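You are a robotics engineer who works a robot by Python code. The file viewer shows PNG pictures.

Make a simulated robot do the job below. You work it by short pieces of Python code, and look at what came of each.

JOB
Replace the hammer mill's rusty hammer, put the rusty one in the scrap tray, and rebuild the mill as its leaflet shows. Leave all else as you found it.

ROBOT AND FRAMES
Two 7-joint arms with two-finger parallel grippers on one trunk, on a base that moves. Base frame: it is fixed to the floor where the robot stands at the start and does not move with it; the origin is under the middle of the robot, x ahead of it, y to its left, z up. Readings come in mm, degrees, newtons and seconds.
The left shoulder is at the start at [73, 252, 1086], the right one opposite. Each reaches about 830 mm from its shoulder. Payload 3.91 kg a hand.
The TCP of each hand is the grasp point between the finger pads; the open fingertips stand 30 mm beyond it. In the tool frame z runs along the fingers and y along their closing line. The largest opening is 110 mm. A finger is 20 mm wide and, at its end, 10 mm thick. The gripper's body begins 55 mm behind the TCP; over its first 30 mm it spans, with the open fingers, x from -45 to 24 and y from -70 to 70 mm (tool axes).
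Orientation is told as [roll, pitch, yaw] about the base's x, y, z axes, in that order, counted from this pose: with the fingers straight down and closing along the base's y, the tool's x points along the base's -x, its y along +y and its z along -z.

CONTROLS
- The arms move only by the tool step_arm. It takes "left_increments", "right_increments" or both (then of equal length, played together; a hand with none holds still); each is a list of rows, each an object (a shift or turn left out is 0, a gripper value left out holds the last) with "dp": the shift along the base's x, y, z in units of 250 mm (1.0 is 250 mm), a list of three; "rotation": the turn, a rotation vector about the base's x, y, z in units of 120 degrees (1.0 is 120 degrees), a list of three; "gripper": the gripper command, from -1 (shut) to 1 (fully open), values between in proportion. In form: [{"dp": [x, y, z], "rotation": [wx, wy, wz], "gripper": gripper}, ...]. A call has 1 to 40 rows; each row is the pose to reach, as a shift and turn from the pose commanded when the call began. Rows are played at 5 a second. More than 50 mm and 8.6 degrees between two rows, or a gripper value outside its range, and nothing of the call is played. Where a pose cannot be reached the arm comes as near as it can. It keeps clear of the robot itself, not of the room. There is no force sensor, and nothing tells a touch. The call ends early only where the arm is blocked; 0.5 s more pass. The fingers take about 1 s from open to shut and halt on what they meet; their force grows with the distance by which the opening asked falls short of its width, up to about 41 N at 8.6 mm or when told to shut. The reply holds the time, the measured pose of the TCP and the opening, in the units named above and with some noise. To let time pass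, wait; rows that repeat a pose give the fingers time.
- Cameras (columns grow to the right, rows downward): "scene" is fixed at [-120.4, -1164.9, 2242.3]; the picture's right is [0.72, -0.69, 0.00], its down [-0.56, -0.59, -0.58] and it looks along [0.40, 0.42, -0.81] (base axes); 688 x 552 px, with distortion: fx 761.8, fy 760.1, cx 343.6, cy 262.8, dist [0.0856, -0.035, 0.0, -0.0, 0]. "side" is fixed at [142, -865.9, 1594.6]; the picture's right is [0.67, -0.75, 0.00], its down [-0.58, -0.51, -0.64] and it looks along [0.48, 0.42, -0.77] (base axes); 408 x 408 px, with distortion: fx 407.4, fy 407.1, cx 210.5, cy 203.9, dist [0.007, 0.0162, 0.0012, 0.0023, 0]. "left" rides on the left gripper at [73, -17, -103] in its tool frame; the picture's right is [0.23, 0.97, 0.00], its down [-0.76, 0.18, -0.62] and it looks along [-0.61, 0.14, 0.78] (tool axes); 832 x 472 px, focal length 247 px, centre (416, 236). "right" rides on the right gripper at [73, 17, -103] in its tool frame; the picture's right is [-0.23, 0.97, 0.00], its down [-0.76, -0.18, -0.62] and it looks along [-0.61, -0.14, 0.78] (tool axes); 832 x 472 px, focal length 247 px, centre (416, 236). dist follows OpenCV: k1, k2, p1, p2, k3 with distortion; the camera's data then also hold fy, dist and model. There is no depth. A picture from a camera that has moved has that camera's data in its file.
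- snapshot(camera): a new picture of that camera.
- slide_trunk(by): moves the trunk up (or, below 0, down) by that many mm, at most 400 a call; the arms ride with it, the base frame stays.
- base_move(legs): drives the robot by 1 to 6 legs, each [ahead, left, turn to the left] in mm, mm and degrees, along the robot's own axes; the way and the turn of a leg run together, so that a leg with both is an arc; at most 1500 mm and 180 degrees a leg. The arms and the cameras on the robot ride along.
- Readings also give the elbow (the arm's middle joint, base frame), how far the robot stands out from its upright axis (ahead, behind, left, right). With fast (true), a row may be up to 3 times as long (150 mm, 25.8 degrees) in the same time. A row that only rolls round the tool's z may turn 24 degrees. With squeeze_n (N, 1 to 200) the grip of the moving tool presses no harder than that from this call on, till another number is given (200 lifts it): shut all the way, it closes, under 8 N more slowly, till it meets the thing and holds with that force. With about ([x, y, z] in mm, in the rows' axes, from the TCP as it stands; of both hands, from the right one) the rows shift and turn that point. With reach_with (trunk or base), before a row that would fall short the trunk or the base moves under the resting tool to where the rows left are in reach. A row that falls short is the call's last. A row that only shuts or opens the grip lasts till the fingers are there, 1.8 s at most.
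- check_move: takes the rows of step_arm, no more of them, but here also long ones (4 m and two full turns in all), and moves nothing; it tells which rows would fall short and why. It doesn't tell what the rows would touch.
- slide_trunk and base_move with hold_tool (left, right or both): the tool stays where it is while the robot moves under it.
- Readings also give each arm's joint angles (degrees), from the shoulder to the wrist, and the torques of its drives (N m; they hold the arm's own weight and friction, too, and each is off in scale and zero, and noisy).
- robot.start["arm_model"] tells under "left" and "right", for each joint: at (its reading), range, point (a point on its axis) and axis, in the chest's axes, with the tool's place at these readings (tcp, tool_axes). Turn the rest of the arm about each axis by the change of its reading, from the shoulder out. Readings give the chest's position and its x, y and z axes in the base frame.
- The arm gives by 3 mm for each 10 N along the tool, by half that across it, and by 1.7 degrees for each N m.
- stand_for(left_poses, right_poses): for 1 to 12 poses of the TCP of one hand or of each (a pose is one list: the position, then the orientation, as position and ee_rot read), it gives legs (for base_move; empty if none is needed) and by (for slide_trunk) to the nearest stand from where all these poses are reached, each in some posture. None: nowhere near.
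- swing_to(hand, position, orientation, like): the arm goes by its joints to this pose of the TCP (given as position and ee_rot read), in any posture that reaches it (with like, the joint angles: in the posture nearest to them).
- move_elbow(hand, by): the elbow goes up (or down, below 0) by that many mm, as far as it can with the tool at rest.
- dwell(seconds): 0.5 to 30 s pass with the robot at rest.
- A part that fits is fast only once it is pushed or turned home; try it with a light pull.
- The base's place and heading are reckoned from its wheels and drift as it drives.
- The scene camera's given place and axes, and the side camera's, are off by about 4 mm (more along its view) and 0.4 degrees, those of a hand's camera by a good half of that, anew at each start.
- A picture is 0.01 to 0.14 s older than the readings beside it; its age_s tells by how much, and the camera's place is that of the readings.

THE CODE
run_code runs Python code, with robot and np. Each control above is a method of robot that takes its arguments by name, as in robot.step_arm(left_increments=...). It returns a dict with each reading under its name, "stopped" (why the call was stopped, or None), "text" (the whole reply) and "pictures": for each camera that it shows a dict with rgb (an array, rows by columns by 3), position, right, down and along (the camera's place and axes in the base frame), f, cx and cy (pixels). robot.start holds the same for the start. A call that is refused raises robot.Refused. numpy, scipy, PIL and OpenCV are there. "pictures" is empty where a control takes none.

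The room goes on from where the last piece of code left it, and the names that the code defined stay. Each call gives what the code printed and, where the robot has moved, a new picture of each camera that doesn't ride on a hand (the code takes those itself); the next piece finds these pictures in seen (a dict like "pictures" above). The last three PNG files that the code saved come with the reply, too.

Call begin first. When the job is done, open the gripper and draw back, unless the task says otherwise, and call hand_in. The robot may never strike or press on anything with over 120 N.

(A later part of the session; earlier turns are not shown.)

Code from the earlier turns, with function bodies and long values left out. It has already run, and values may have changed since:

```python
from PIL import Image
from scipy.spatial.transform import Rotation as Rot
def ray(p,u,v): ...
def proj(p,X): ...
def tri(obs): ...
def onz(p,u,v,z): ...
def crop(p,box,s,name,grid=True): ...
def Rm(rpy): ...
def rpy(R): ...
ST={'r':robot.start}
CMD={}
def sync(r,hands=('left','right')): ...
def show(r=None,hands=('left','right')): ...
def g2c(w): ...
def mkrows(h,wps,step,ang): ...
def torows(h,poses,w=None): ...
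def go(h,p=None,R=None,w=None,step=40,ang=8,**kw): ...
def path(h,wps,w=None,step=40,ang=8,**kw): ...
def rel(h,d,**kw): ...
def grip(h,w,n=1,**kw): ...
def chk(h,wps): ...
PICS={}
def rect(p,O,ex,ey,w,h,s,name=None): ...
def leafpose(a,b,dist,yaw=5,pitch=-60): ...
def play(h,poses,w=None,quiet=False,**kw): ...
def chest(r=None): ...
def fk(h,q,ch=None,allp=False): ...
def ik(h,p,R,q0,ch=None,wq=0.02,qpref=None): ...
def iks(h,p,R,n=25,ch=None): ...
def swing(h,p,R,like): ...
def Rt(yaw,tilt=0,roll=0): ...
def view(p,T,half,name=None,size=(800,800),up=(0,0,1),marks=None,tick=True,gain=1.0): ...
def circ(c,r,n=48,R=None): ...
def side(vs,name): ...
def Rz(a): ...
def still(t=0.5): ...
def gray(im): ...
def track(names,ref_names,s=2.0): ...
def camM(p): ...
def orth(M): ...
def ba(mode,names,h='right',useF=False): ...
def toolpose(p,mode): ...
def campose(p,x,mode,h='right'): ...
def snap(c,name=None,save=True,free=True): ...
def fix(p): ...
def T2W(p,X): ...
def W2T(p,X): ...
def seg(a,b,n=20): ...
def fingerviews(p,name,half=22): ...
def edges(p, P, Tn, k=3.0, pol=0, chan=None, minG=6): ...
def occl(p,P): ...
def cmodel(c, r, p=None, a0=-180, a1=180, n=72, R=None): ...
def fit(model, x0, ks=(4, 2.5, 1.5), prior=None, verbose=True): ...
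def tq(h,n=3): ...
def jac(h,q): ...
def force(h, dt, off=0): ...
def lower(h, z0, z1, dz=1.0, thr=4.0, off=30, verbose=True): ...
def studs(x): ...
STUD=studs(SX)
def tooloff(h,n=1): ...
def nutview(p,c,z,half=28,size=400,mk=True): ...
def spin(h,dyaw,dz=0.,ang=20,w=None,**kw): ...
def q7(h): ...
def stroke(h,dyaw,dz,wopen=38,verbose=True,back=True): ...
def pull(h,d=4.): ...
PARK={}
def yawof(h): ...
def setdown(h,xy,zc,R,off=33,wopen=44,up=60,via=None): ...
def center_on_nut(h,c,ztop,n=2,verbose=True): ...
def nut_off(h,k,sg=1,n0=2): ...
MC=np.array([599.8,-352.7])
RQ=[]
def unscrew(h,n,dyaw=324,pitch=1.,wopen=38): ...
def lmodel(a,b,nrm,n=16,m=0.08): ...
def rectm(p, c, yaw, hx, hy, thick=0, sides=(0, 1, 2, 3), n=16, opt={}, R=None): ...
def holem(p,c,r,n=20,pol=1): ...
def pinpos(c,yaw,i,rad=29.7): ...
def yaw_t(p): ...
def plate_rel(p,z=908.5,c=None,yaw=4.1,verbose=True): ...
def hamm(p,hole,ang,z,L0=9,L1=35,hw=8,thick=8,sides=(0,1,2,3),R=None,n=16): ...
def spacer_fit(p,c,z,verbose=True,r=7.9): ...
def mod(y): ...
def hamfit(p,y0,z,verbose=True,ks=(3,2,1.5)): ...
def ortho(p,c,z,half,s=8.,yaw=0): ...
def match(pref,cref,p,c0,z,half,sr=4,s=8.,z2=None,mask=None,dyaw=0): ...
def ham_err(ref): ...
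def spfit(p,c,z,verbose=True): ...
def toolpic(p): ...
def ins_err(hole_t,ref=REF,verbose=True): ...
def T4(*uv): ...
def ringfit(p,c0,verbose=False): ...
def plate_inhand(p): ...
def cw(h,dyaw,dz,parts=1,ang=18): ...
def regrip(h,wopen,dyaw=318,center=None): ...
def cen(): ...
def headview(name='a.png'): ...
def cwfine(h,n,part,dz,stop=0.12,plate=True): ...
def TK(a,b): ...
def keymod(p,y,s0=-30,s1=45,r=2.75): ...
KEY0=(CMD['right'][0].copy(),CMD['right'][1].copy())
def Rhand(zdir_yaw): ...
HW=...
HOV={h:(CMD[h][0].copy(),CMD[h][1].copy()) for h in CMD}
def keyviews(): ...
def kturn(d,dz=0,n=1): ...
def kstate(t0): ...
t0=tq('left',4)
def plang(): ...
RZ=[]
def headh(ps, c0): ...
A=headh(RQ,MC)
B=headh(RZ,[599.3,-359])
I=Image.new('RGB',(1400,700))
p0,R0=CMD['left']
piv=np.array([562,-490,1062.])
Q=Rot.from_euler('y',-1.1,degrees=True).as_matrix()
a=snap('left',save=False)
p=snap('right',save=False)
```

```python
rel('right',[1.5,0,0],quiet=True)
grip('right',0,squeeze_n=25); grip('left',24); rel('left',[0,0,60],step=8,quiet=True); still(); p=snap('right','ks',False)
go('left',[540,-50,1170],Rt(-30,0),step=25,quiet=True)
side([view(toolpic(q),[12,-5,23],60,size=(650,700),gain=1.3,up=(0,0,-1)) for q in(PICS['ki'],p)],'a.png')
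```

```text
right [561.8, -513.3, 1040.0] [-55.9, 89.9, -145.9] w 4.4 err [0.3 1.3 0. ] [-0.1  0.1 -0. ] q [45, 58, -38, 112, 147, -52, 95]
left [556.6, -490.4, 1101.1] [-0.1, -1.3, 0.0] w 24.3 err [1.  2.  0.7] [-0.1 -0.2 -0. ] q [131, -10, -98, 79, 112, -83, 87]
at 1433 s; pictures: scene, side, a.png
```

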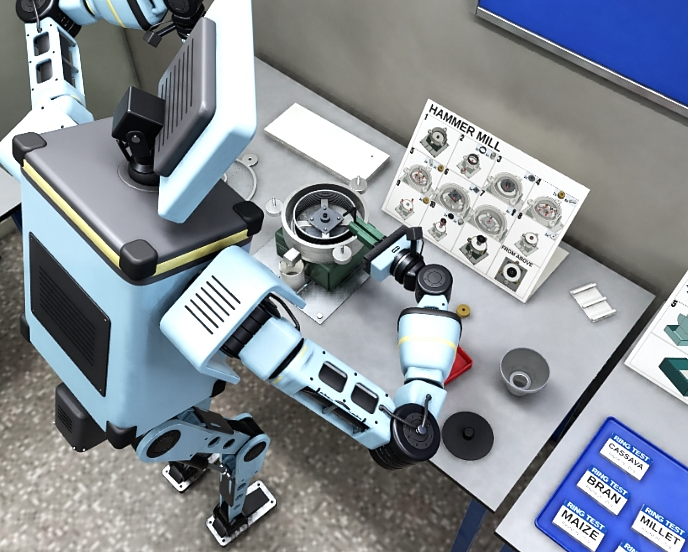

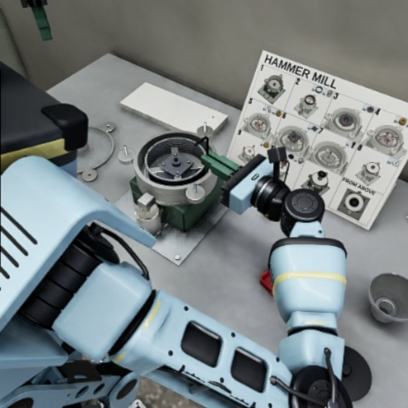

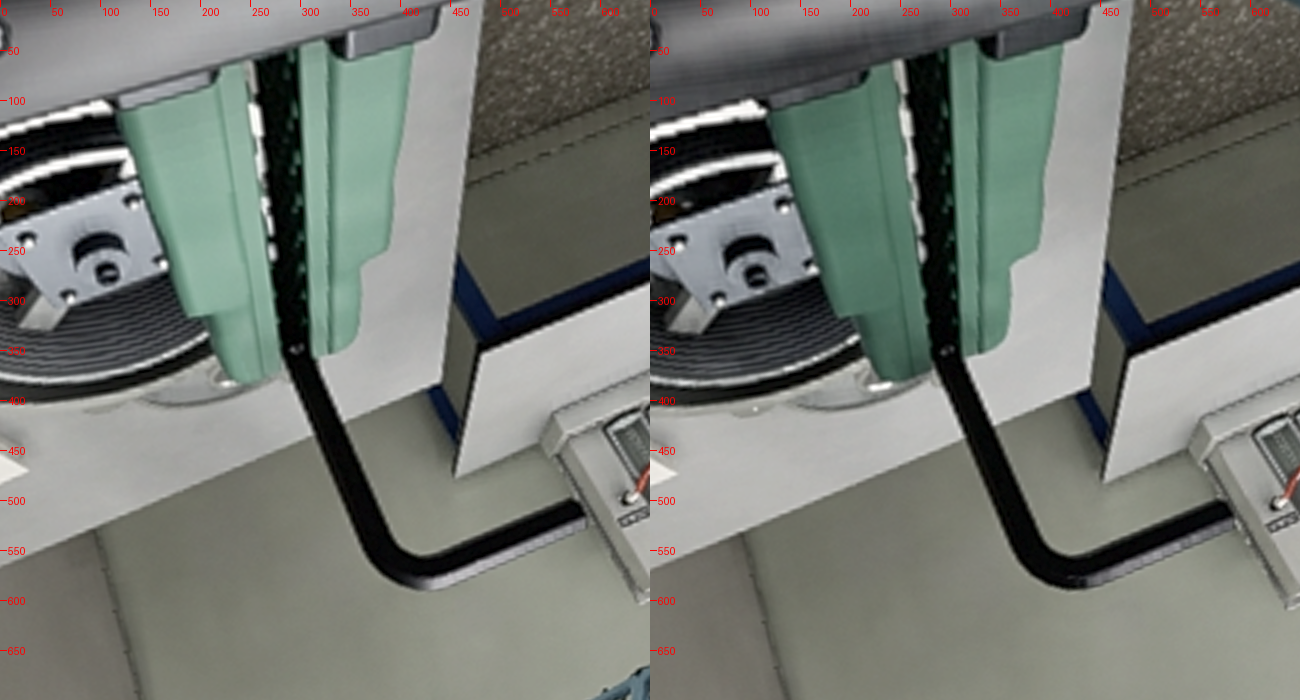

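```python
import inspect
print(HW)
print(KEY0)
print(PARK)
show()
print(CMD)
print(list(PICS.keys()))
```

```text
[([580, -600, 1080], array([[-1.,  0.,  0.],
       [ 0.,  1.,  0.],
       [ 0.,  0., -1.]])), ([580, -590, 1080], array([[-0.56486252,  0.81915204, -0.0996005 ],
       [ 0.80670728,  0.57357644,  0.14224426],
       [ 0.17364818,  0.        , -0.98480775]])), ([570, -570, 1070], array([[-0.0713938 ,  0.9961947 , -0.04999048],
       [ 0.81603492,  0.08715574,  0.5713938 ],
       [ 0.57357644, -0.        , -0.81915204]])), ([565, -540, 1055], array([[-0.        ,  1.        , -0.        ],
       [ 0.42261826,  0.        ,  0.90630779],
       [ 0.90630779,  0.        , -0.42261826]])), (array([ 560. , -513.4, 1040. ]), array([[ 0.,  1., -0.],
       [ 0.,  0.,  1.],
       [ 1.,  0., -0.]]))]
(array([ 931.01392512, -858.91963612,  817.        ]), array([[-0.35347484, -0.93544403,  0.        ],
       [-0.93544403,  0.35347484,  0.        ],
       [ 0.        ,  0.        , -1.        ]]))
{'R': (array([ 710. , -690. ,  813.2]), array([[-1.,  0.,  0.],
       [ 0.,  1.,  0.],
       [ 0.,  0., -1.]])), 'B': (array([ 710. , -625. ,  812.2]), array([[-1.,  0.,  0.],
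       [ 0.,  1.,  0.],
       [ 0.,  0., -1.]])), 'L': (array([ 710. , -560. ,  811.2]), array([[-1.,  0.,  0.],
       [ 0.,  1.,  0.],
       [ 0.,  0., -1.]])), 'cover': (array([540., -10., 820.]), array([[-0.,  1.,  0.],
       [ 1.,  0.,  0.],
       [ 0., -0., -1.]])), 'plate': (array([540., -10., 835.]), array([[-0.06975647,  0.99756405,  0.        ],
       [ 0.99756405,  0.06975647,  0.        ],
       [-0.        , -0.        , -1.        ]])), 'spacer': (array([ 680. , -130. ,  809.2]), array([[-0.75470958,  0.65605903,  0.        ],
       [ 0.65605903,  0.75470958,  0.        ],
       [-0.        , -0.        , -1.        ]]))}
left [541.9, -48.2, 1171.2] [-0.4, 0.0, -30.0] w 24.3 q [131.4, 64.5, -87.2, 120.0, 110.7, -104.7, 29.3]
right [561.8, -513.5, 1039.8] [-61.1, 89.9, -151.0] w 4.9 q [44.3, 57.4, -38.0, 111.3, 147.3, -52.8, 94.2]
{'left': [array([ 540.,  -50., 1170.]), array([[-0.8660254,  0.5      , -0.       ],
       [ 0.5      ,  0.8660254,  0.       ],
       [ 0.       , -0.       , -1.       ]])], 'right': [array([ 561.5, -514.6, 1040. ]), array([[-0.,  1., -0.],
       [ 0.,  0.,  1.],
       [ 1., -0., -0.]])]}
['lf0', 'lf1', 'lf2', 'lf3', 'lf4', 'lf7', 'lf8', 'c0', 'm0', 'm1', 'm2', 'cal0', 'cal1', 'cal2', 'cal3', 'cal4', 'cal5', 'cal6', 'cal7', 'cal8', 'cal9', 'f40', 'f6', 'l0', 'l1', 'l2', 'll0', 'll1', 'll2', 'll3', 'll4', 'll5', 'lf6', 'lf40', 'lf110', 'b0', 'b1', 'b2', 'k0', 'k1', 'k2', 'l3', 'l4', 'g0', 'g0l', 'g1l', 'g2l', 'g2', 'g3', 'lidpark', 'h0', 'h1', 'hop_held', 'hoppark', 'key0', 'key1', 's0', 'cv0', 'cv1', 'cvg0', 'cvg1', 'cvg2', 'cvs2', 'cvpark_held', 'cvpark_open', 'ro0', 'ro1', 'ro2', 'ro3', 'rq0', 'rq1', 'rq2', 'rq3', 'scr0', 'scr1', 'scr2', 'scrheld', 'lq0', 'lq1', 'lq2', 'lq3', 'plg0', 'plg1', 'plup0', 'plup1', 'plup2',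 'plup3', 'plpark_held', 'plpark_open', 'lr0', 'lr1', 'lr2', 'lr3', 'sp0', 'sp1', 'sp2', 'sp3', 'sp4', 'sppark_held', 'sppark_open', 'rh0', 'rh1', 'rh2', 'rh3', 'rh4', 'nh0', 'nh1', 'nh2', 'nh3', 'nh4', 'nr0', 'nr1', 'nr2', 'nh5', 'nh6', 'sp5', 'ls0', 'ls1', 'ls2', 'ls3', 'pl5', 'scr3', 'scr3l', 'head_finger', 'ka', 'kb', 'kc', 'kd', 'ke', 'kf', 'kg', 'kh', 'ki', 'kj', 'kk', 'kl', 'km', 'kn', 'ko', 'kp', 'kq', 'kr', 'rz0', 'rz1', 'rz2', 'rz3', 'ks']
at 1433 s; pictures: none, as the robot has not moved
```

```python
for i in [3,2,1,0]:
    go('right',HW[i][0],HW[i][1],step=25,ang=6,quiet=True)
go('right',[580,-600,1150],Rt(70,0),step=30,ang=8)
p=snap('right','kt')
show()
print({k:v for k,v in ST['r'].items() if k not in('pictures','text')})
```

```text
right [580.5, -600.1, 1148.6] [0.2, 0.0, 70.0] w 4.9 err [ 0.5 -0.1 -1.4] [0.1 0.2 0. ] q [120, 52, -80, 113, 104, -105, -8]
left [541.7, -48.1, 1171.1] [-0.3, 0.0, -30.0] w 24.3 q [131.7, 64.4, -87.1, 120.0, 110.8, -104.8, 29.4]
right [580.5, -600.1, 1148.6] [0.2, 0.0, 70.0] w 4.9 q [120.5, 52.5, -79.9, 112.8, 104.5, -104.8, -8.0]
{'stopped': None, 'clock': 1442.8, 'left_position': [541.7, -48.1, 1171.1], 'left_ee_rot': [-0.3, 0.0, -30.0], 'left_width': 24.3, 'left_joint angles': [131.7, 64.4, -87.1, 120.0, 110.8, -104.8, 29.4], 'left_joint torques': [10.02, -2.21, 4.91, -1.56, 0.12, 0.01, -0.24], 'left_elbow': [367.4, 193.3, 1271.2], 'right_position': [580.5, -600.1, 1148.6], 'right_ee_rot': [0.2, 0.0, 70.0], 'right_width': 4.9, 'right_joint angles': [120.5, 52.5, -79.9, 112.8, 104.5, -104.8, -8.0], 'right_joint torques': [14.34, -3.01, 7.23, -0.78, 0.16, -0.14, -0.02], 'right_elbow': [418.2, -850.1, 1254.4], "right joints allow a turn about the tool's z of": [180.0, -160.0], 'trunk travel left (down, up)': [-461.0, 54.0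], 'robot x, y, heading': [161.5, -344.3, -0.8], 'stands out': [484.0, 280.0, 607.0, 568.0], 'chest position': [184.5, -345.3, 1209.9], 'chest axes': [[0.9454, -0.0122, -0.3257], [0.0128, 0.9999, 0.0], [0.3257, -0.0042, 0.9455]]}
at 1443 s; pictures: scene, side, kt.png
```

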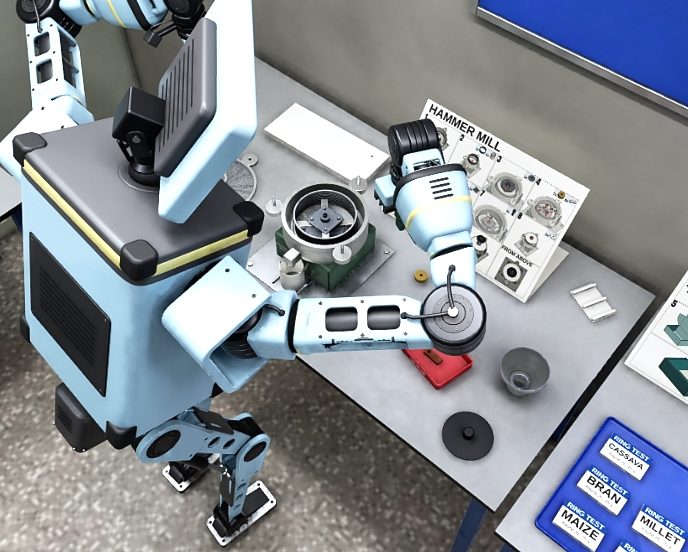

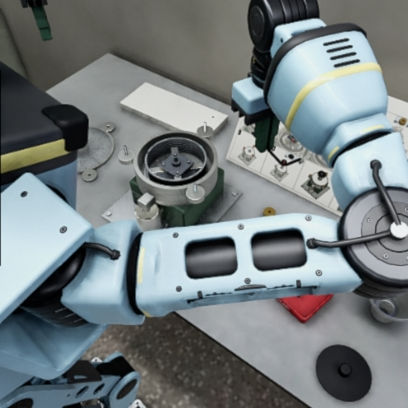

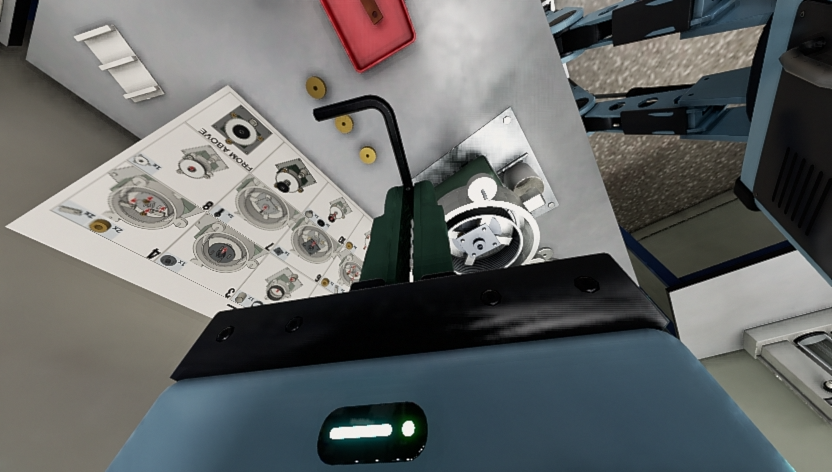

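```python
r=robot.base_move(legs=[[0,-220,0]]); sync(r); print(r['stopped'],r['robot x, y, heading'])
r=robot.slide_trunk(by=-70); sync(r); print(r['stopped'],r['chest position'])
r=robot.base_move(legs=[[93,0,0]]); sync(r); print(r['stopped'],r['robot x, y, heading'])
show(); print(CMD)
```

```text
None [158.2, -564.7, -0.4]
None [206.1, -565.3, 1135.2]
None [254.0, -567.6, -0.2]
left [631.3, -266.8, 1101.4] [-0.2, -0.2, -29.7] w 24.3 q [120.5, 63.7, -60.4, 123.9, 110.4, -115.2, 35.9]
right [674.3, -819.9, 1080.3] [0.1, 0.0, 70.1] w 4.9 q [115.8, 51.1, -60.6, 117.1, 102.6, -115.2, -2.0]
{'left': [array([ 631.3, -266.8, 1101.4]), array([[-0.86862622,  0.49546623,  0.0013026 ],
       [ 0.49545565,  0.86862019, -0.00476155],
       [-0.00349065, -0.00349063, -0.99998782]])], 'right': [array([ 674.3, -819.9, 1080.3]), array([[-0.34037955, -0.94028669, -0.00164111],
       [-0.94028813,  0.34037903,  0.00059407],
       [ 0.        ,  0.00174533, -0.99999848]])]}
at 1449 s; pictures: scene, side
```

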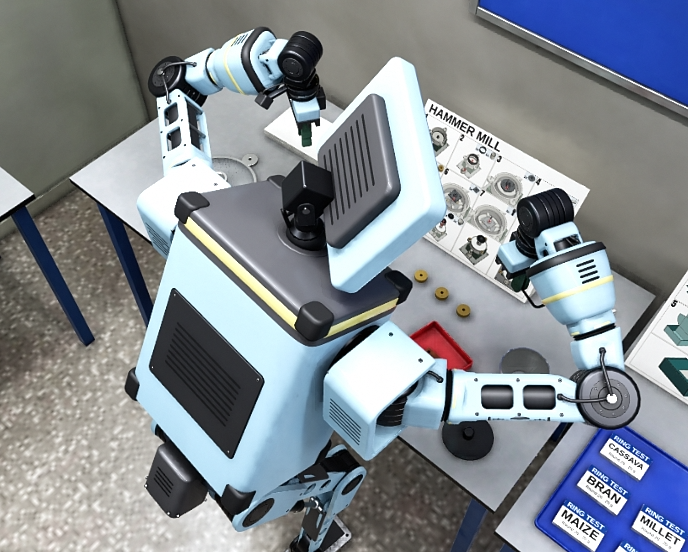

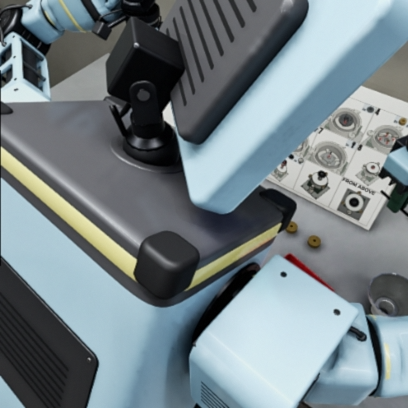

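```python
print(chk('right',[([780,-900,1040],Rt(69.3,0)),([920,-890,930],Rt(69.3,0)),([930,-860,817],Rt(69.3,0))]))
go('right',[780,-900,1040],Rt(69.3,0),step=30)
go('right',[920,-890,930],Rt(69.3,0),step=30)
p=snap('right','ku')
for k in ['kf','kg','kh']:
    print(k,PICS[k]['t'])
from PIL import Image
Image.fromarray(np.vstack([PICS['kh']['rgb'],PICS['kg']['rgb']])).save('ref.png')
```

```text
every row is in reach
{'stopped': None, 'text': 'every row is in reach', 'every row is in reach': '', 'pictures': {}}
right [780.0, -899.1, 1038.2] [-0.2, -0.2, 69.7] w 4.9 err [ 0.   0.9 -1.8] [ 0.1 -0.3  0.4] q [125, 54, -81, 94, 95, -104, -29]
right [918.0, -889.5, 929.5] [-0.1, -0.2, 69.7] w 4.9 err [-2.   0.5 -0.5] [ 0.2 -0.2  0.4] q [114, 30, -83, 50, 84, -91, -50]
kf [ 929.75993114 -860.15062109  816.908938  ]
kg [ 929.81192474 -860.16691474  816.94989225]
kh [ 929.9220504  -859.01464354  847.65593961]
at 1452 s; pictures: scene, side, ku.png, ref.png
```

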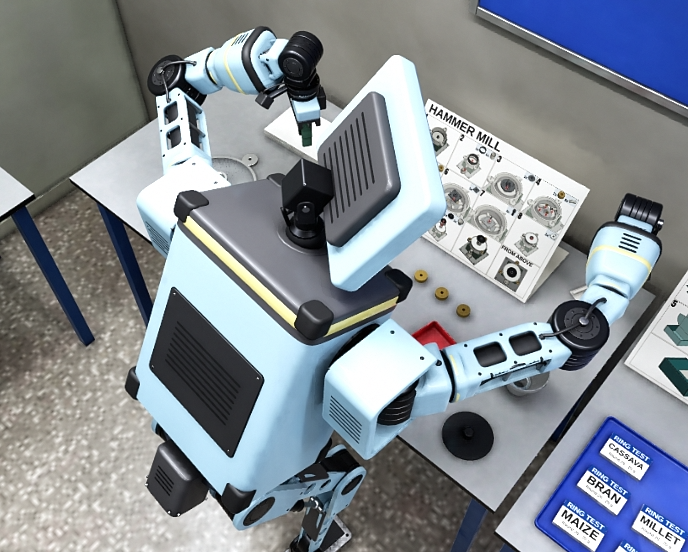

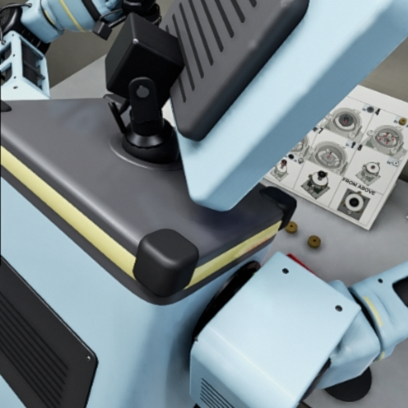

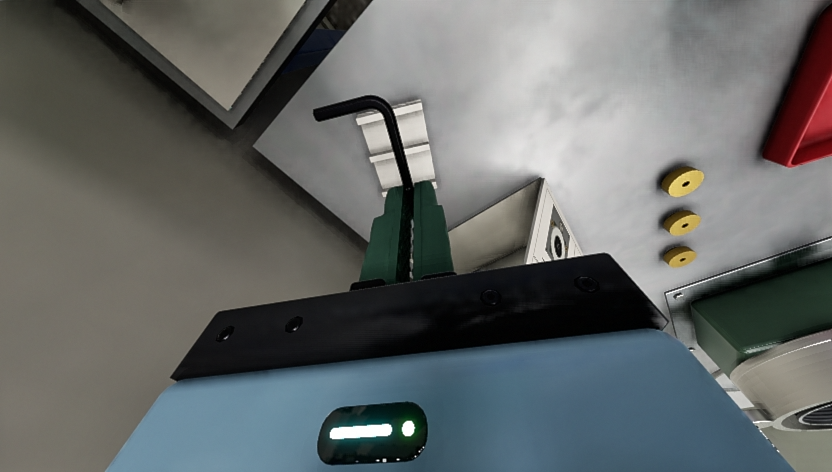

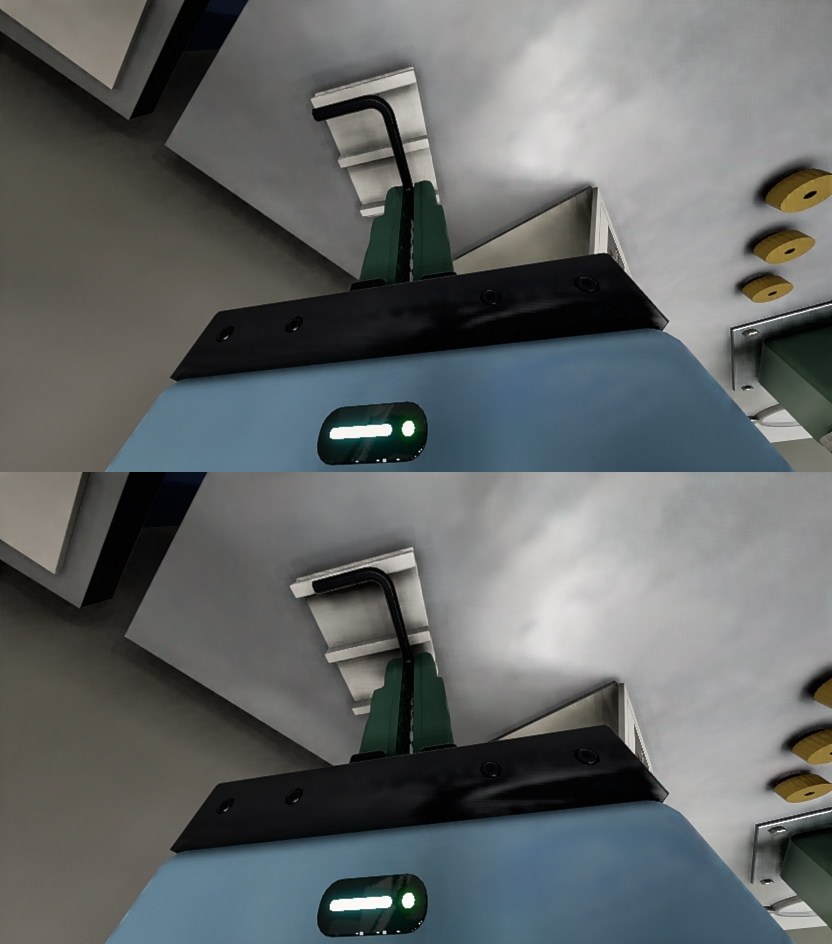

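```python
go('right',[930,-868,880],Rt(69.3,0),step=20)
go('right',[930,-866,850],Rt(69.3,0),step=15)
still()
p=snap('right','kv')
pr=PICS['kh']
print(p['t'],pr['t'])
# rib corners in the reference
for (u,v) in [(312,97),(414,70),(338,159),(428,138),(360,210)]:
    print((u,v),onz(pr,u,v,791).round(1))
a=ortho(pr,[918,-885],791,45); b=ortho(p,[918,-885],791,45)
print(type(a), getattr(a,'shape',None))
Image.fromarray(np.hstack([np.asarray(a),np.asarray(b)]).astype(np.uint8)).save('cmp.png')
```

```text
right [929.5, -866.5, 879.4] [-0.1, -0.2, 69.7] w 4.9 err [-0.5  1.5 -0.6] [ 0.2 -0.2  0.4] q [109, 25, -83, 43, 83, -87, -52]
right [927.4, -865.0, 849.3] [-0.1, -0.2, 69.7] w 4.9 err [-2.6  1.  -0.7] [ 0.2 -0.2  0.4] q [108, 24, -86, 42, 84, -83, -52]
[ 928.87207309 -865.85392385  847.68427863] [ 929.9220504  -859.01464354  847.65593961]
(312, 97) [ 949.4 -930.8  791. ]
(414, 70) [ 894.9 -909.4  791. ]
(338, 159) [ 963. -897.  791.]
(428, 138) [ 907.2 -875.7  791. ]
(360, 210) [ 977.6 -859.5  791. ]
<class 'numpy.ndarray'> (721, 721, 3)
at 1454 s; pictures: scene, side, kv.png, cmp.png
```

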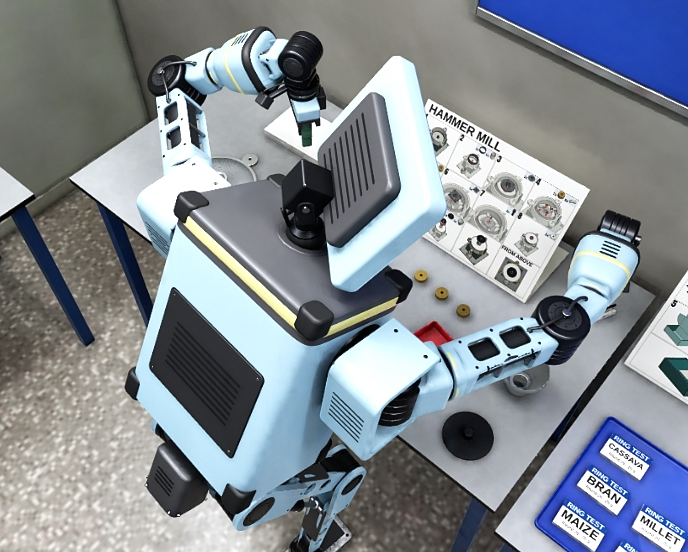

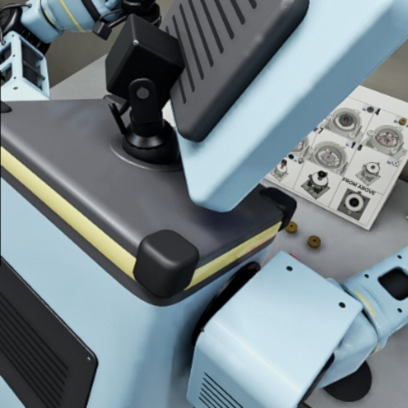

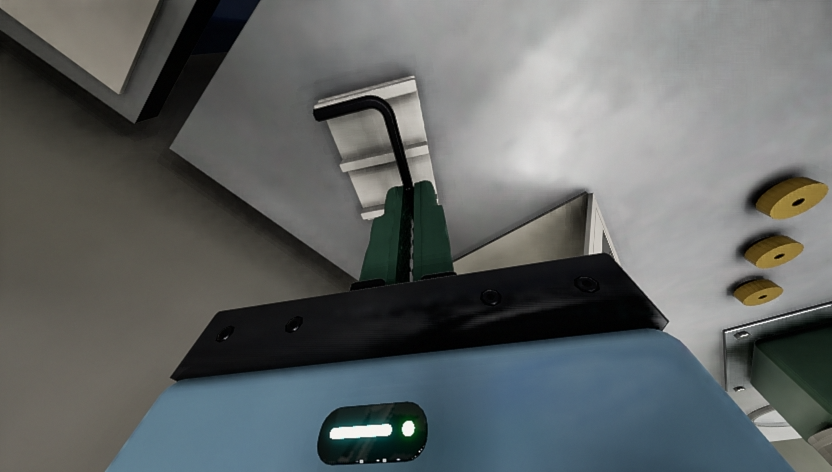

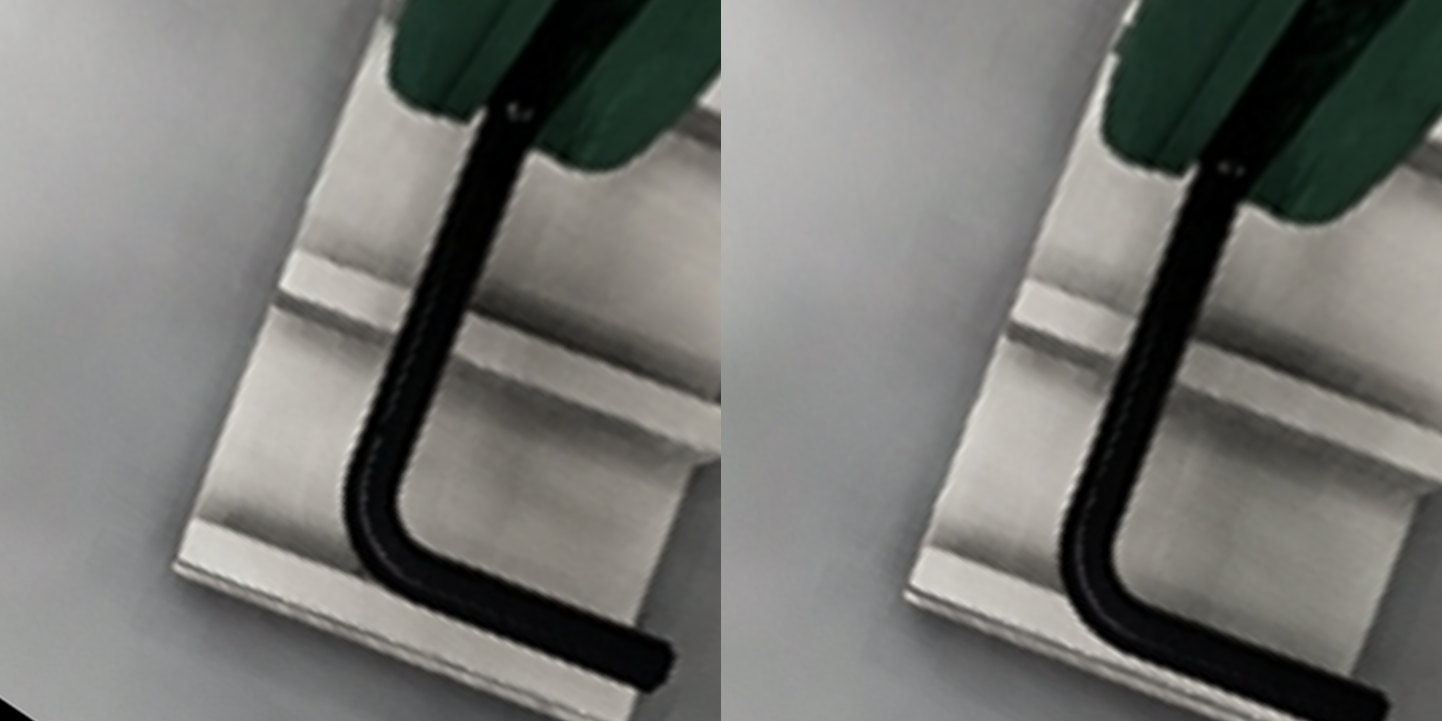

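```python
go('right',[932.2,-863.8,832],Rt(69.2,0),step=10)
still()
p=snap('right','kw',save=False); print(p['t'])
z,F=lower('right',826,815,dz=1.0,thr=3.5,off=25)
print(z,F)
still()
p=snap('right','kx'); print(p['t'])
pr=PICS['kg']
a=ortho(pr,[918,-885],791,45); b=ortho(p,[919.4,-888.5],791,45)
Image.fromarray(np.hstack([a,b]).astype(np.uint8)).save('cmp.png')
```

```text
right [930.4, -863.1, 833.0] [-0.2, -0.3, 69.1] w 4.9 err [-1.8  0.7  1. ] [ 0.2 -0.3 -0.1] q [106, 22, -86, 38, 84, -82, -53]
[ 931.5402699  -863.51623668  831.914872  ]
(825.0, 824.5, [-0.1, -0.1, -0.1])
(824.0, 822.9, [-0.2, -0.0, 0.1])
(823.0, 823.1, [-0.2, -0.0, 0.2])
(822.0, 822.7, [-0.3, 0.0, 0.2])
(821.0, 819.6, [-0.2, 0.0, 0.2])
(820.0, 817.9, [-0.2, 0.0, 0.1])
(819.0, 819.6, [-0.1, -0.1, 0.4])
(818.0, 819.6, [-0.4, -0.2, 2.8])
(817.0, 819.5, [-1.7, 0.7, 6.3])
817.0 [-1.67453029  0.65006795  6.30010796]
[ 931.62724714 -864.19686976  818.18124229]
at 1467 s; pictures: scene, side, kx.png, cmp.png
```

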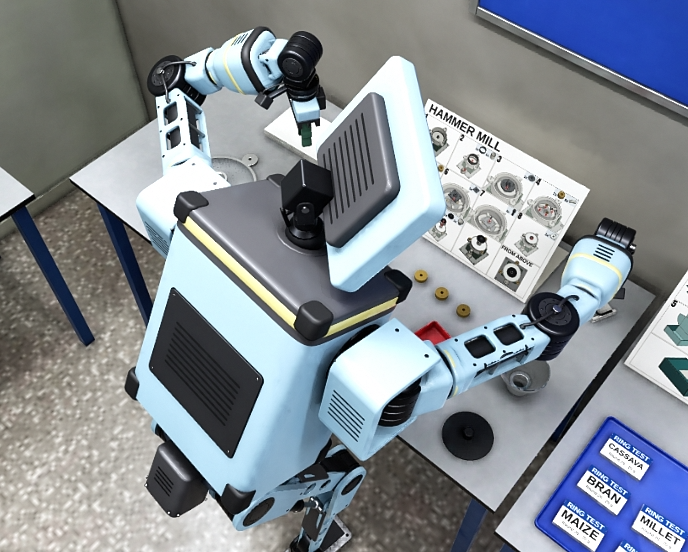

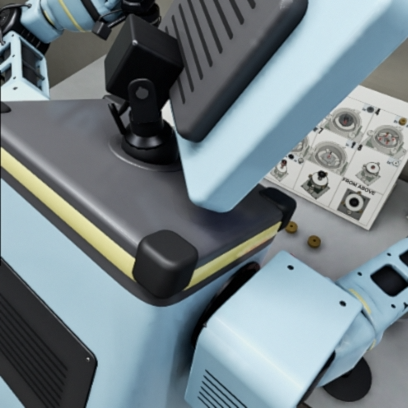

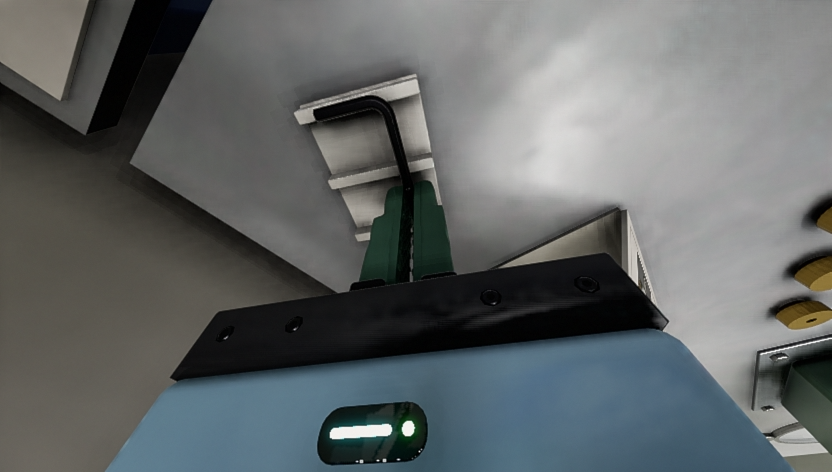

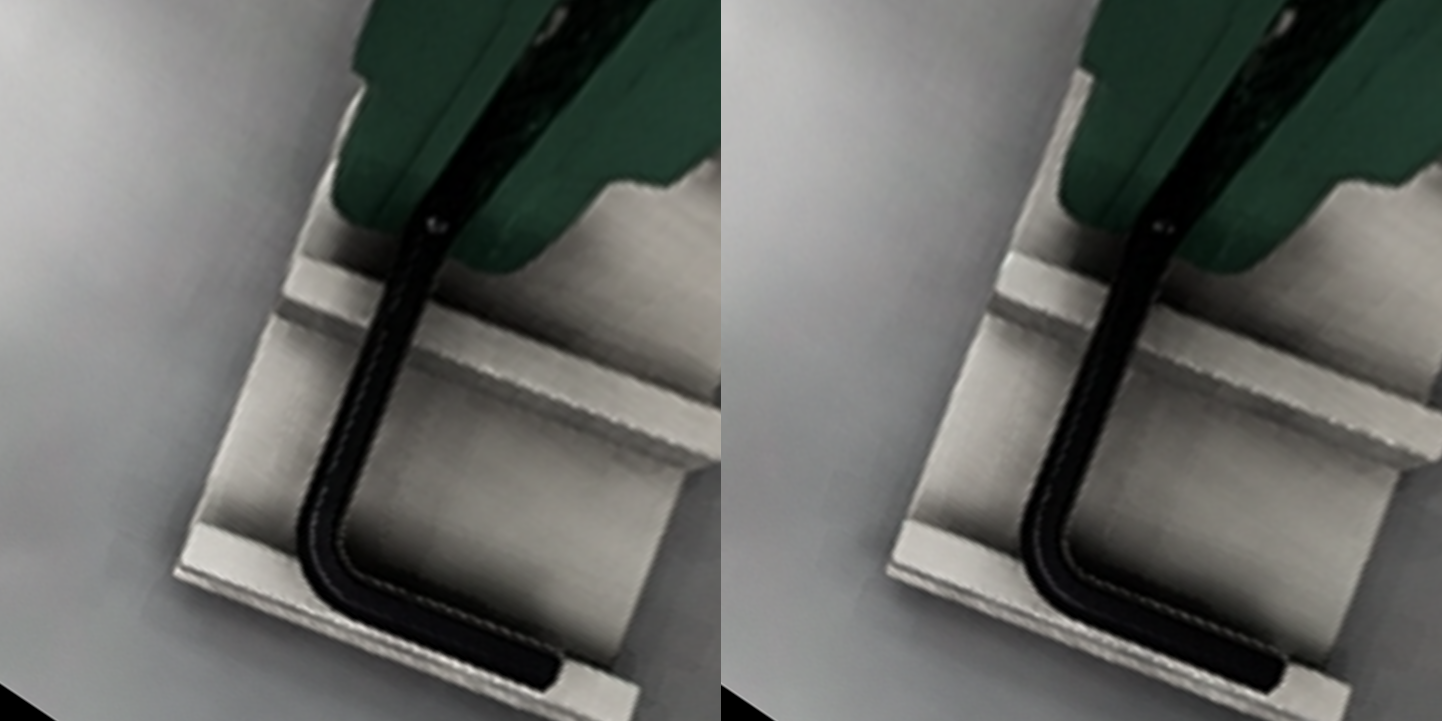

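```python
go('right',[931.4,-863.8,818.2],quiet=True)
grip('right',10); grip('right',20)
still()
rel('right',[0,0,45],step=15)
still()
p=snap('right','ky')
k=[k for k in ['kd','ke','kf']]
for kk in k: print(kk,PICS[kk]['t'])
```

```text
right [931.5, -862.6, 816.8] [-0.2, -0.3, 69.0] w 9.2 err [ 0.1  1.2 -1.4] [ 0.2 -0.3 -0.2] q [105, 20, -86, 35, 83, -80, -54]
right [931.6, -862.5, 816.9] [-0.2, -0.3, 69.0] w 20.3 err [ 0.2  1.3 -1.3] [ 0.2 -0.3 -0.2] q [105, 20, -86, 35, 83, -80, -54]
right [930.9, -860.3, 863.1] [-0.2, -0.3, 69.0] w 20.3 err [-0.5  3.5 -0.1] [ 0.2 -0.3 -0.2] q [108, 23, -84, 41, 83, -85, -52]
kd [ 929.22951232 -865.74435253  864.52443622]
ke [ 930.33192211 -865.81140176  866.01265794]
kf [ 929.75993114 -860.15062109  816.908938  ]
at 1472 s; pictures: scene, side, ky.png
```

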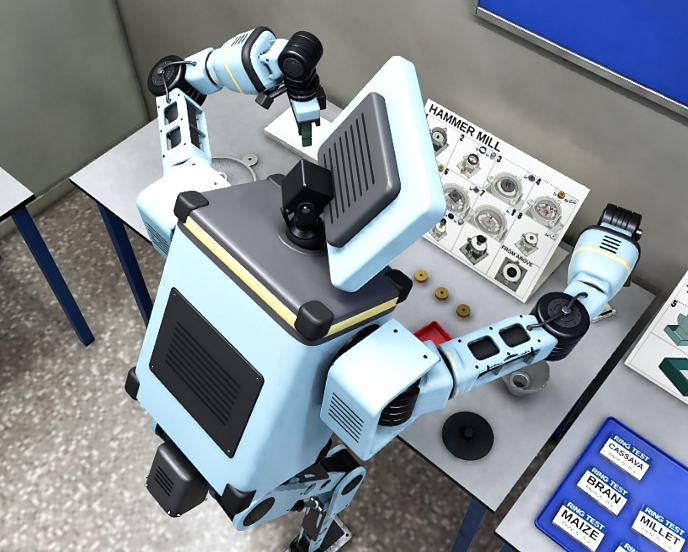

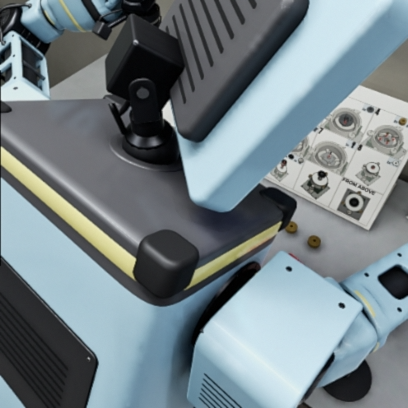

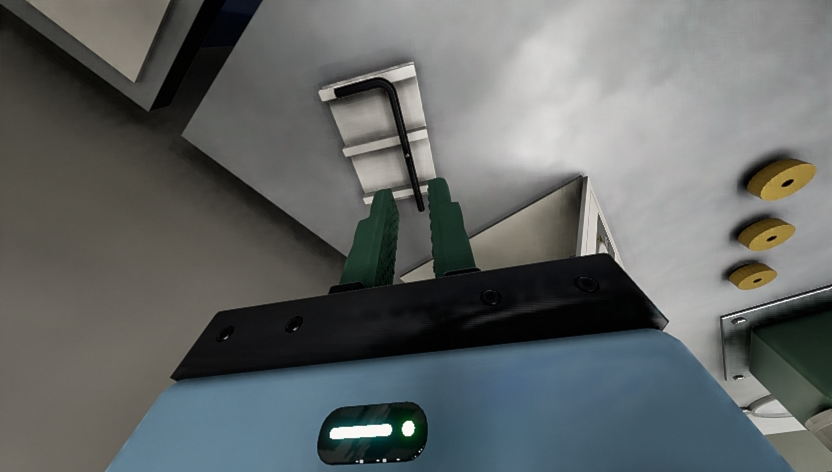

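```python
path('right',[([920,-890,930],Rt(69.3,0)),([780,-900,1040],Rt(69.3,0)),([680,-830,1060],Rt(69.3,0))],step=30)
r=robot.base_move(legs=[[-94,0,0]]); sync(r); print(r['stopped'],r['robot x, y, heading'])
r=robot.slide_trunk(by=70); sync(r); print(r['stopped'],r['chest position'])
r=robot.base_move(legs=[[0,225,0]]); sync(r); print(r['stopped'],r['robot x, y, heading'])
show()
```

```text
right [680.9, -825.5, 1059.7] [0.1, -0.1, 69.5] w 20.3 err [ 0.9  4.5 -0.3] [0.1 0.1 0.2] q [127, 55, -78, 117, 104, -105, -6]
None [159.0, -567.7, -0.6]
None [182.6, -565.2, 1207.9]
None [158.6, -336.2, -0.5]
left [537.9, -36.8, 1169.1] [-0.3, -0.3, -29.7] w 24.3 q [110.8, 61.7, -61.2, 120.2, 107.0, -115.0, 33.3]
right [587.6, -596.1, 1130.5] [0.2, 0.0, 69.5] w 20.3 q [101.8, 49.9, -59.1, 112.9, 95.7, -115.0, -7.0]
at 1480 s; pictures: scene, side
```

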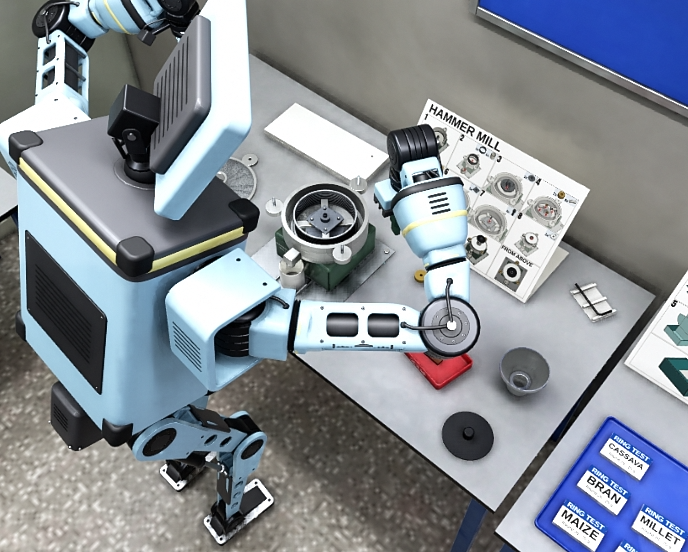

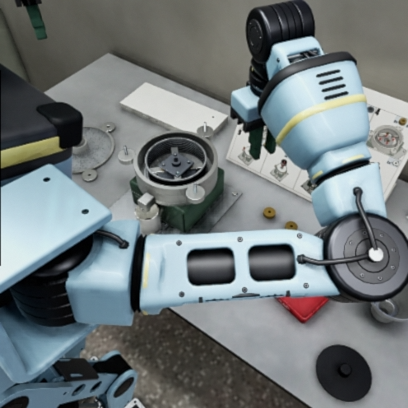

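```python
for k in ['lf2','lf3','lf4','lf7','lf8']:
    print(k,PICS[k]['t'].round(0))
Image.fromarray(np.vstack([PICS['lf2']['rgb'],PICS['lf3']['rgb']])).save('a.png')
Image.fromarray(np.vstack([PICS['lf7']['rgb'],PICS['lf8']['rgb']])).save('b.png')
Image.fromarray(np.vstack([PICS['cvg0']['rgb'],PICS['cvg1']['rgb'],PICS['cvpark_held']['rgb']])).save('c.png')
```

```text
lf2 [ 883. -670. 1036.]
lf3 [ 837. -672.  961.]
lf4 [ 828. -520.  964.]
lf7 [ 763. -556.  924.]
lf8 [ 791. -673.  936.]
at 1480 s; pictures: a.png, b.png, c.png
```

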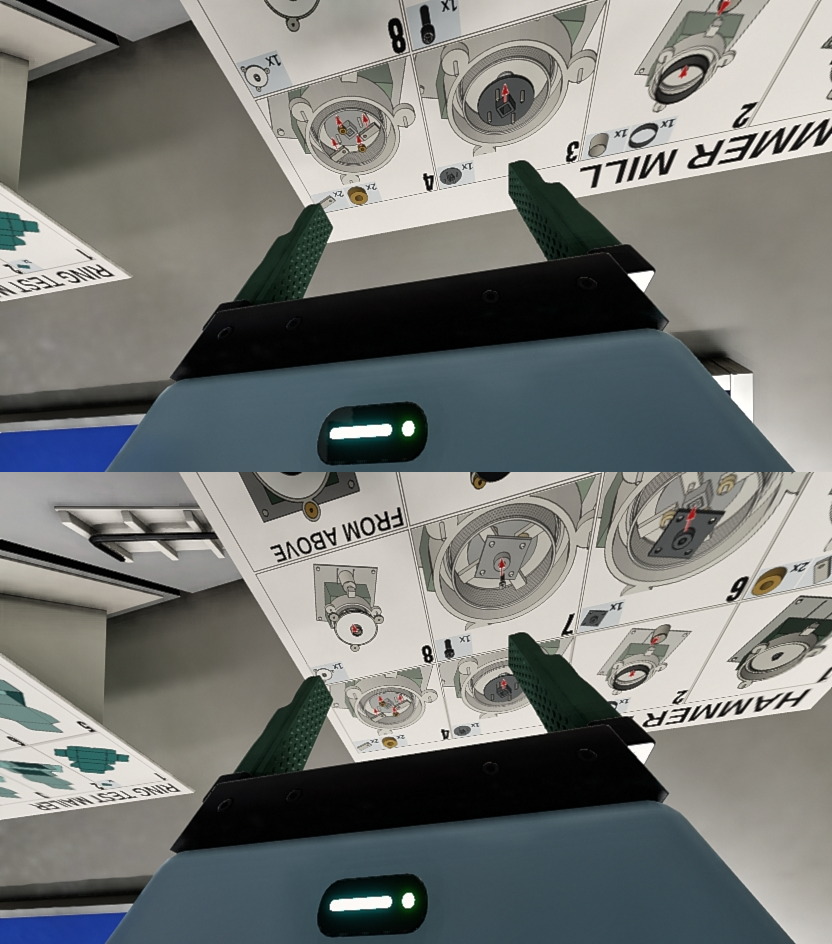

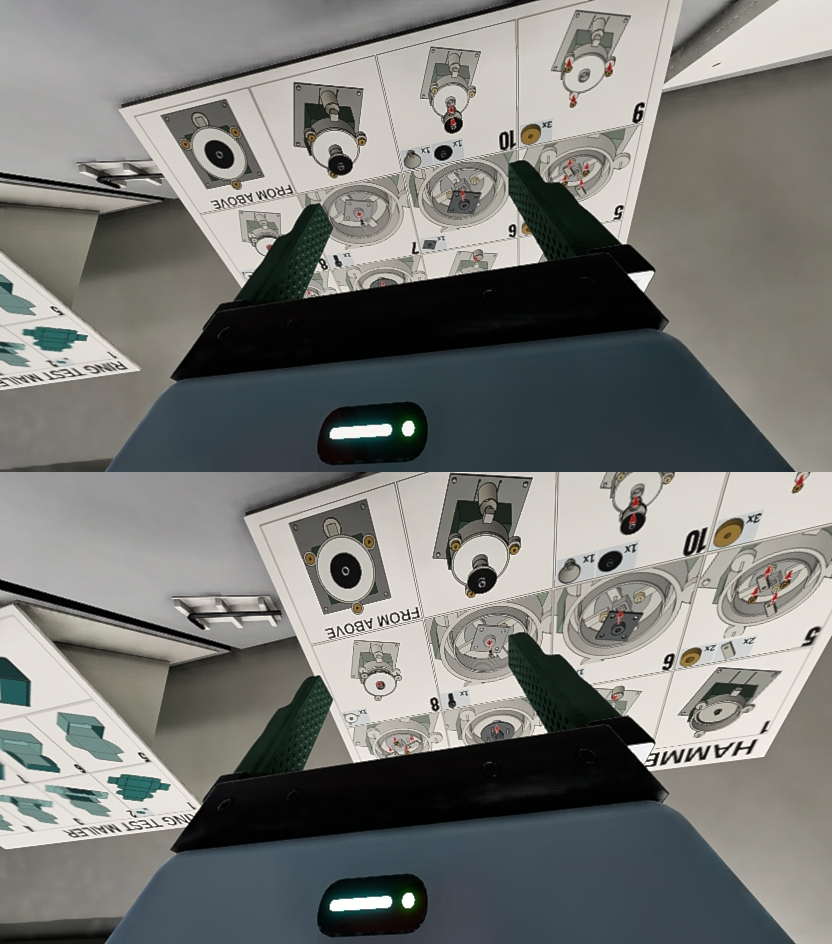

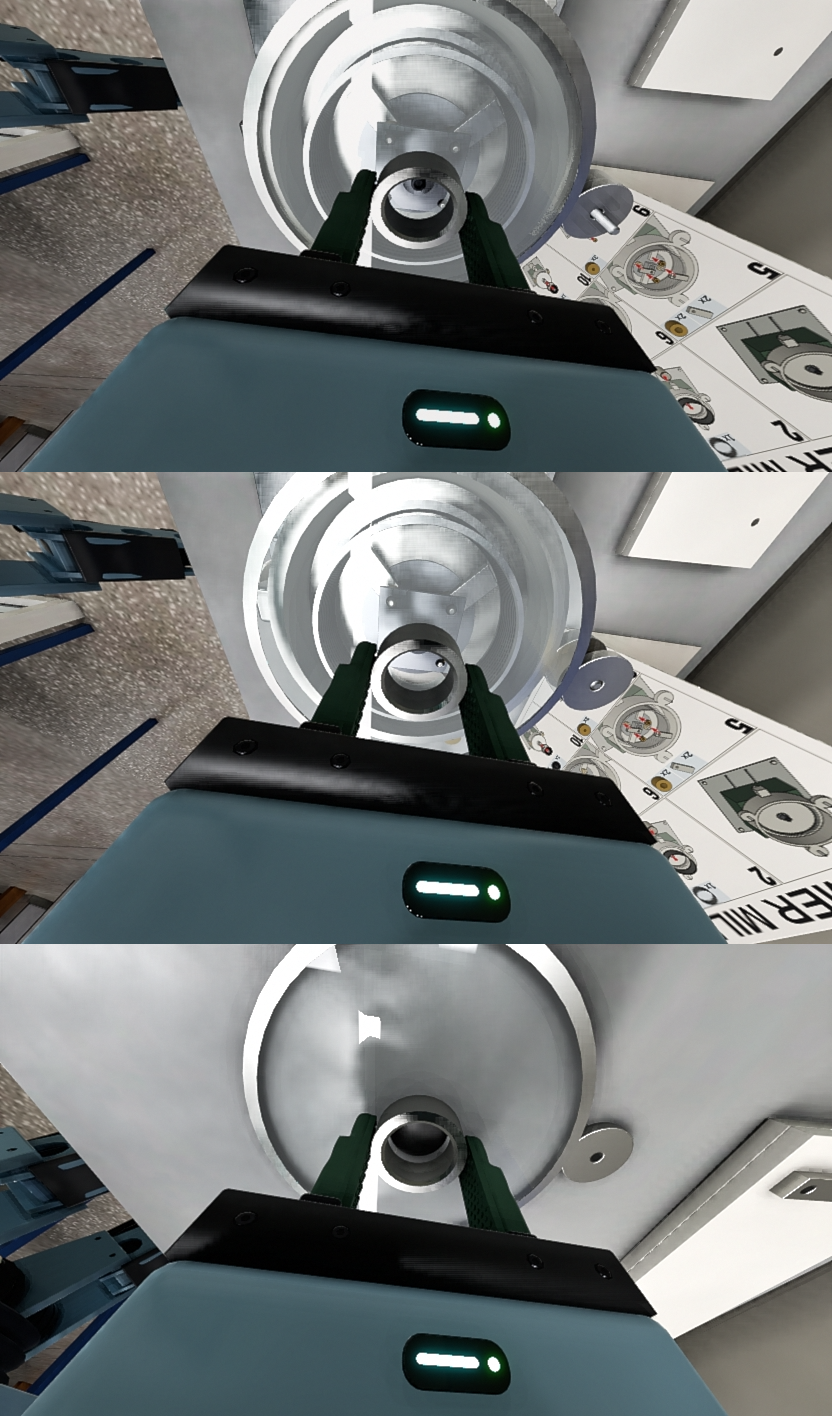

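```python
go('right',[600,-640,1080],Rt(70,0),w=110,squeeze_n=200,quiet=True)
go('left',[540,-60,1120],Rt(-90,0),w=110,squeeze_n=200,quiet=True)
go('left',[600,-340,1030],Rt(-90,0))
still()
p=snap('left','mm0')
print(ringfit(p,[600,-357],verbose=True))
print(STUD)
```

```text
left [600.5, -338.8, 1031.8] [-0.2, -0.1, -89.8] w 109.8 err [0.5 1.2 1.8] [-0.1  0.2  0.2] q [106, 13, -83, 96, 88, -96, -6]
[ 600.74 -357.43   70.5    73.49] [(39, 0.37), (37, 0.49)]
[ 600.73554917 -357.43345627   70.50434463   73.48522587]
{'B': array([ 715.86614103, -341.00045773]), 'L': array([ 532.58392882, -258.89499099]), 'R': array([ 553.11961494, -458.67477619])}
at 1486 s; pictures: scene, side, mm0.png
```

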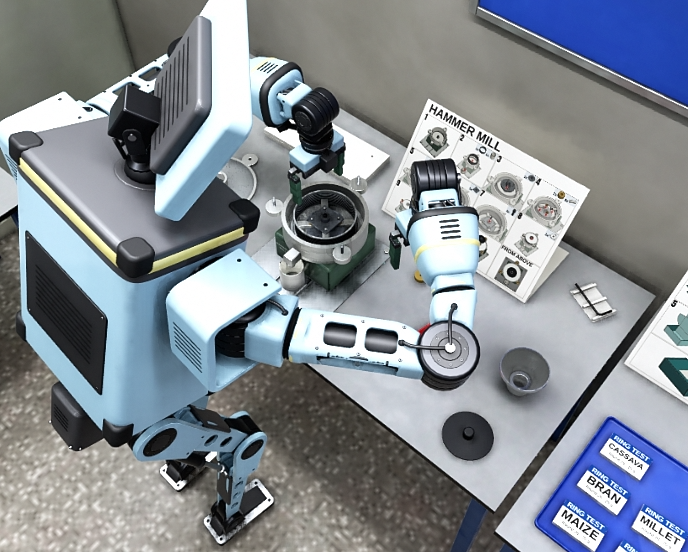

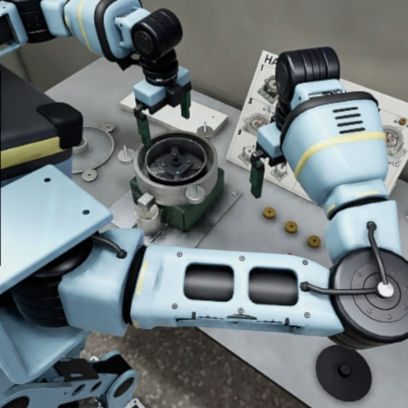

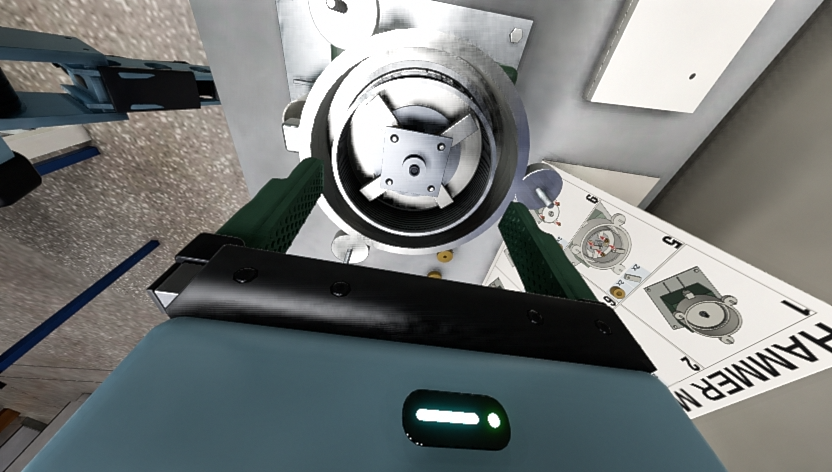

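```python
go('left',[600,-305,1040],Rt(-90,0),w=20)
still()
p=snap('left','mm1')
MC3=ringfit(p,[600,-357],verbose=True)[:2]
MC3=np.array([600.7,-357.4])
def studs(c,a): return {k:np.array([c[0]+116*np.cos(np.radians(a+d)),c[1]+116*np.sin(np.radians(a+d))]) for k,d in [('B',0),('L',120),('R',240)]}
S=studs(MC3,5.6)
vs=[]
for k in 'BLR':
    s=S[k]
    mk=[circ([s[0],s[1],955],3),circ([s[0],s[1],927],3)]
    vs.append(view(p,[s[0],s[1],942],28,size=(480,480),up=(0,1,0),marks=mk,gain=0.8))
side(vs,'st.png')
```

```text
left [601.7, -306.0, 1040.7] [0.3, -0.3, -90.1] w 19.5 err [ 1.7 -1.   0.7] [-0.3 -0.3 -0.1] q [108, 19, -83, 101, 90, -97, -8]
[ 600.83 -356.33   70.56   73.54] [(23, 0.44), (20, 0.79)]
at 1488 s; pictures: scene, side, mm1.png, st.png
```

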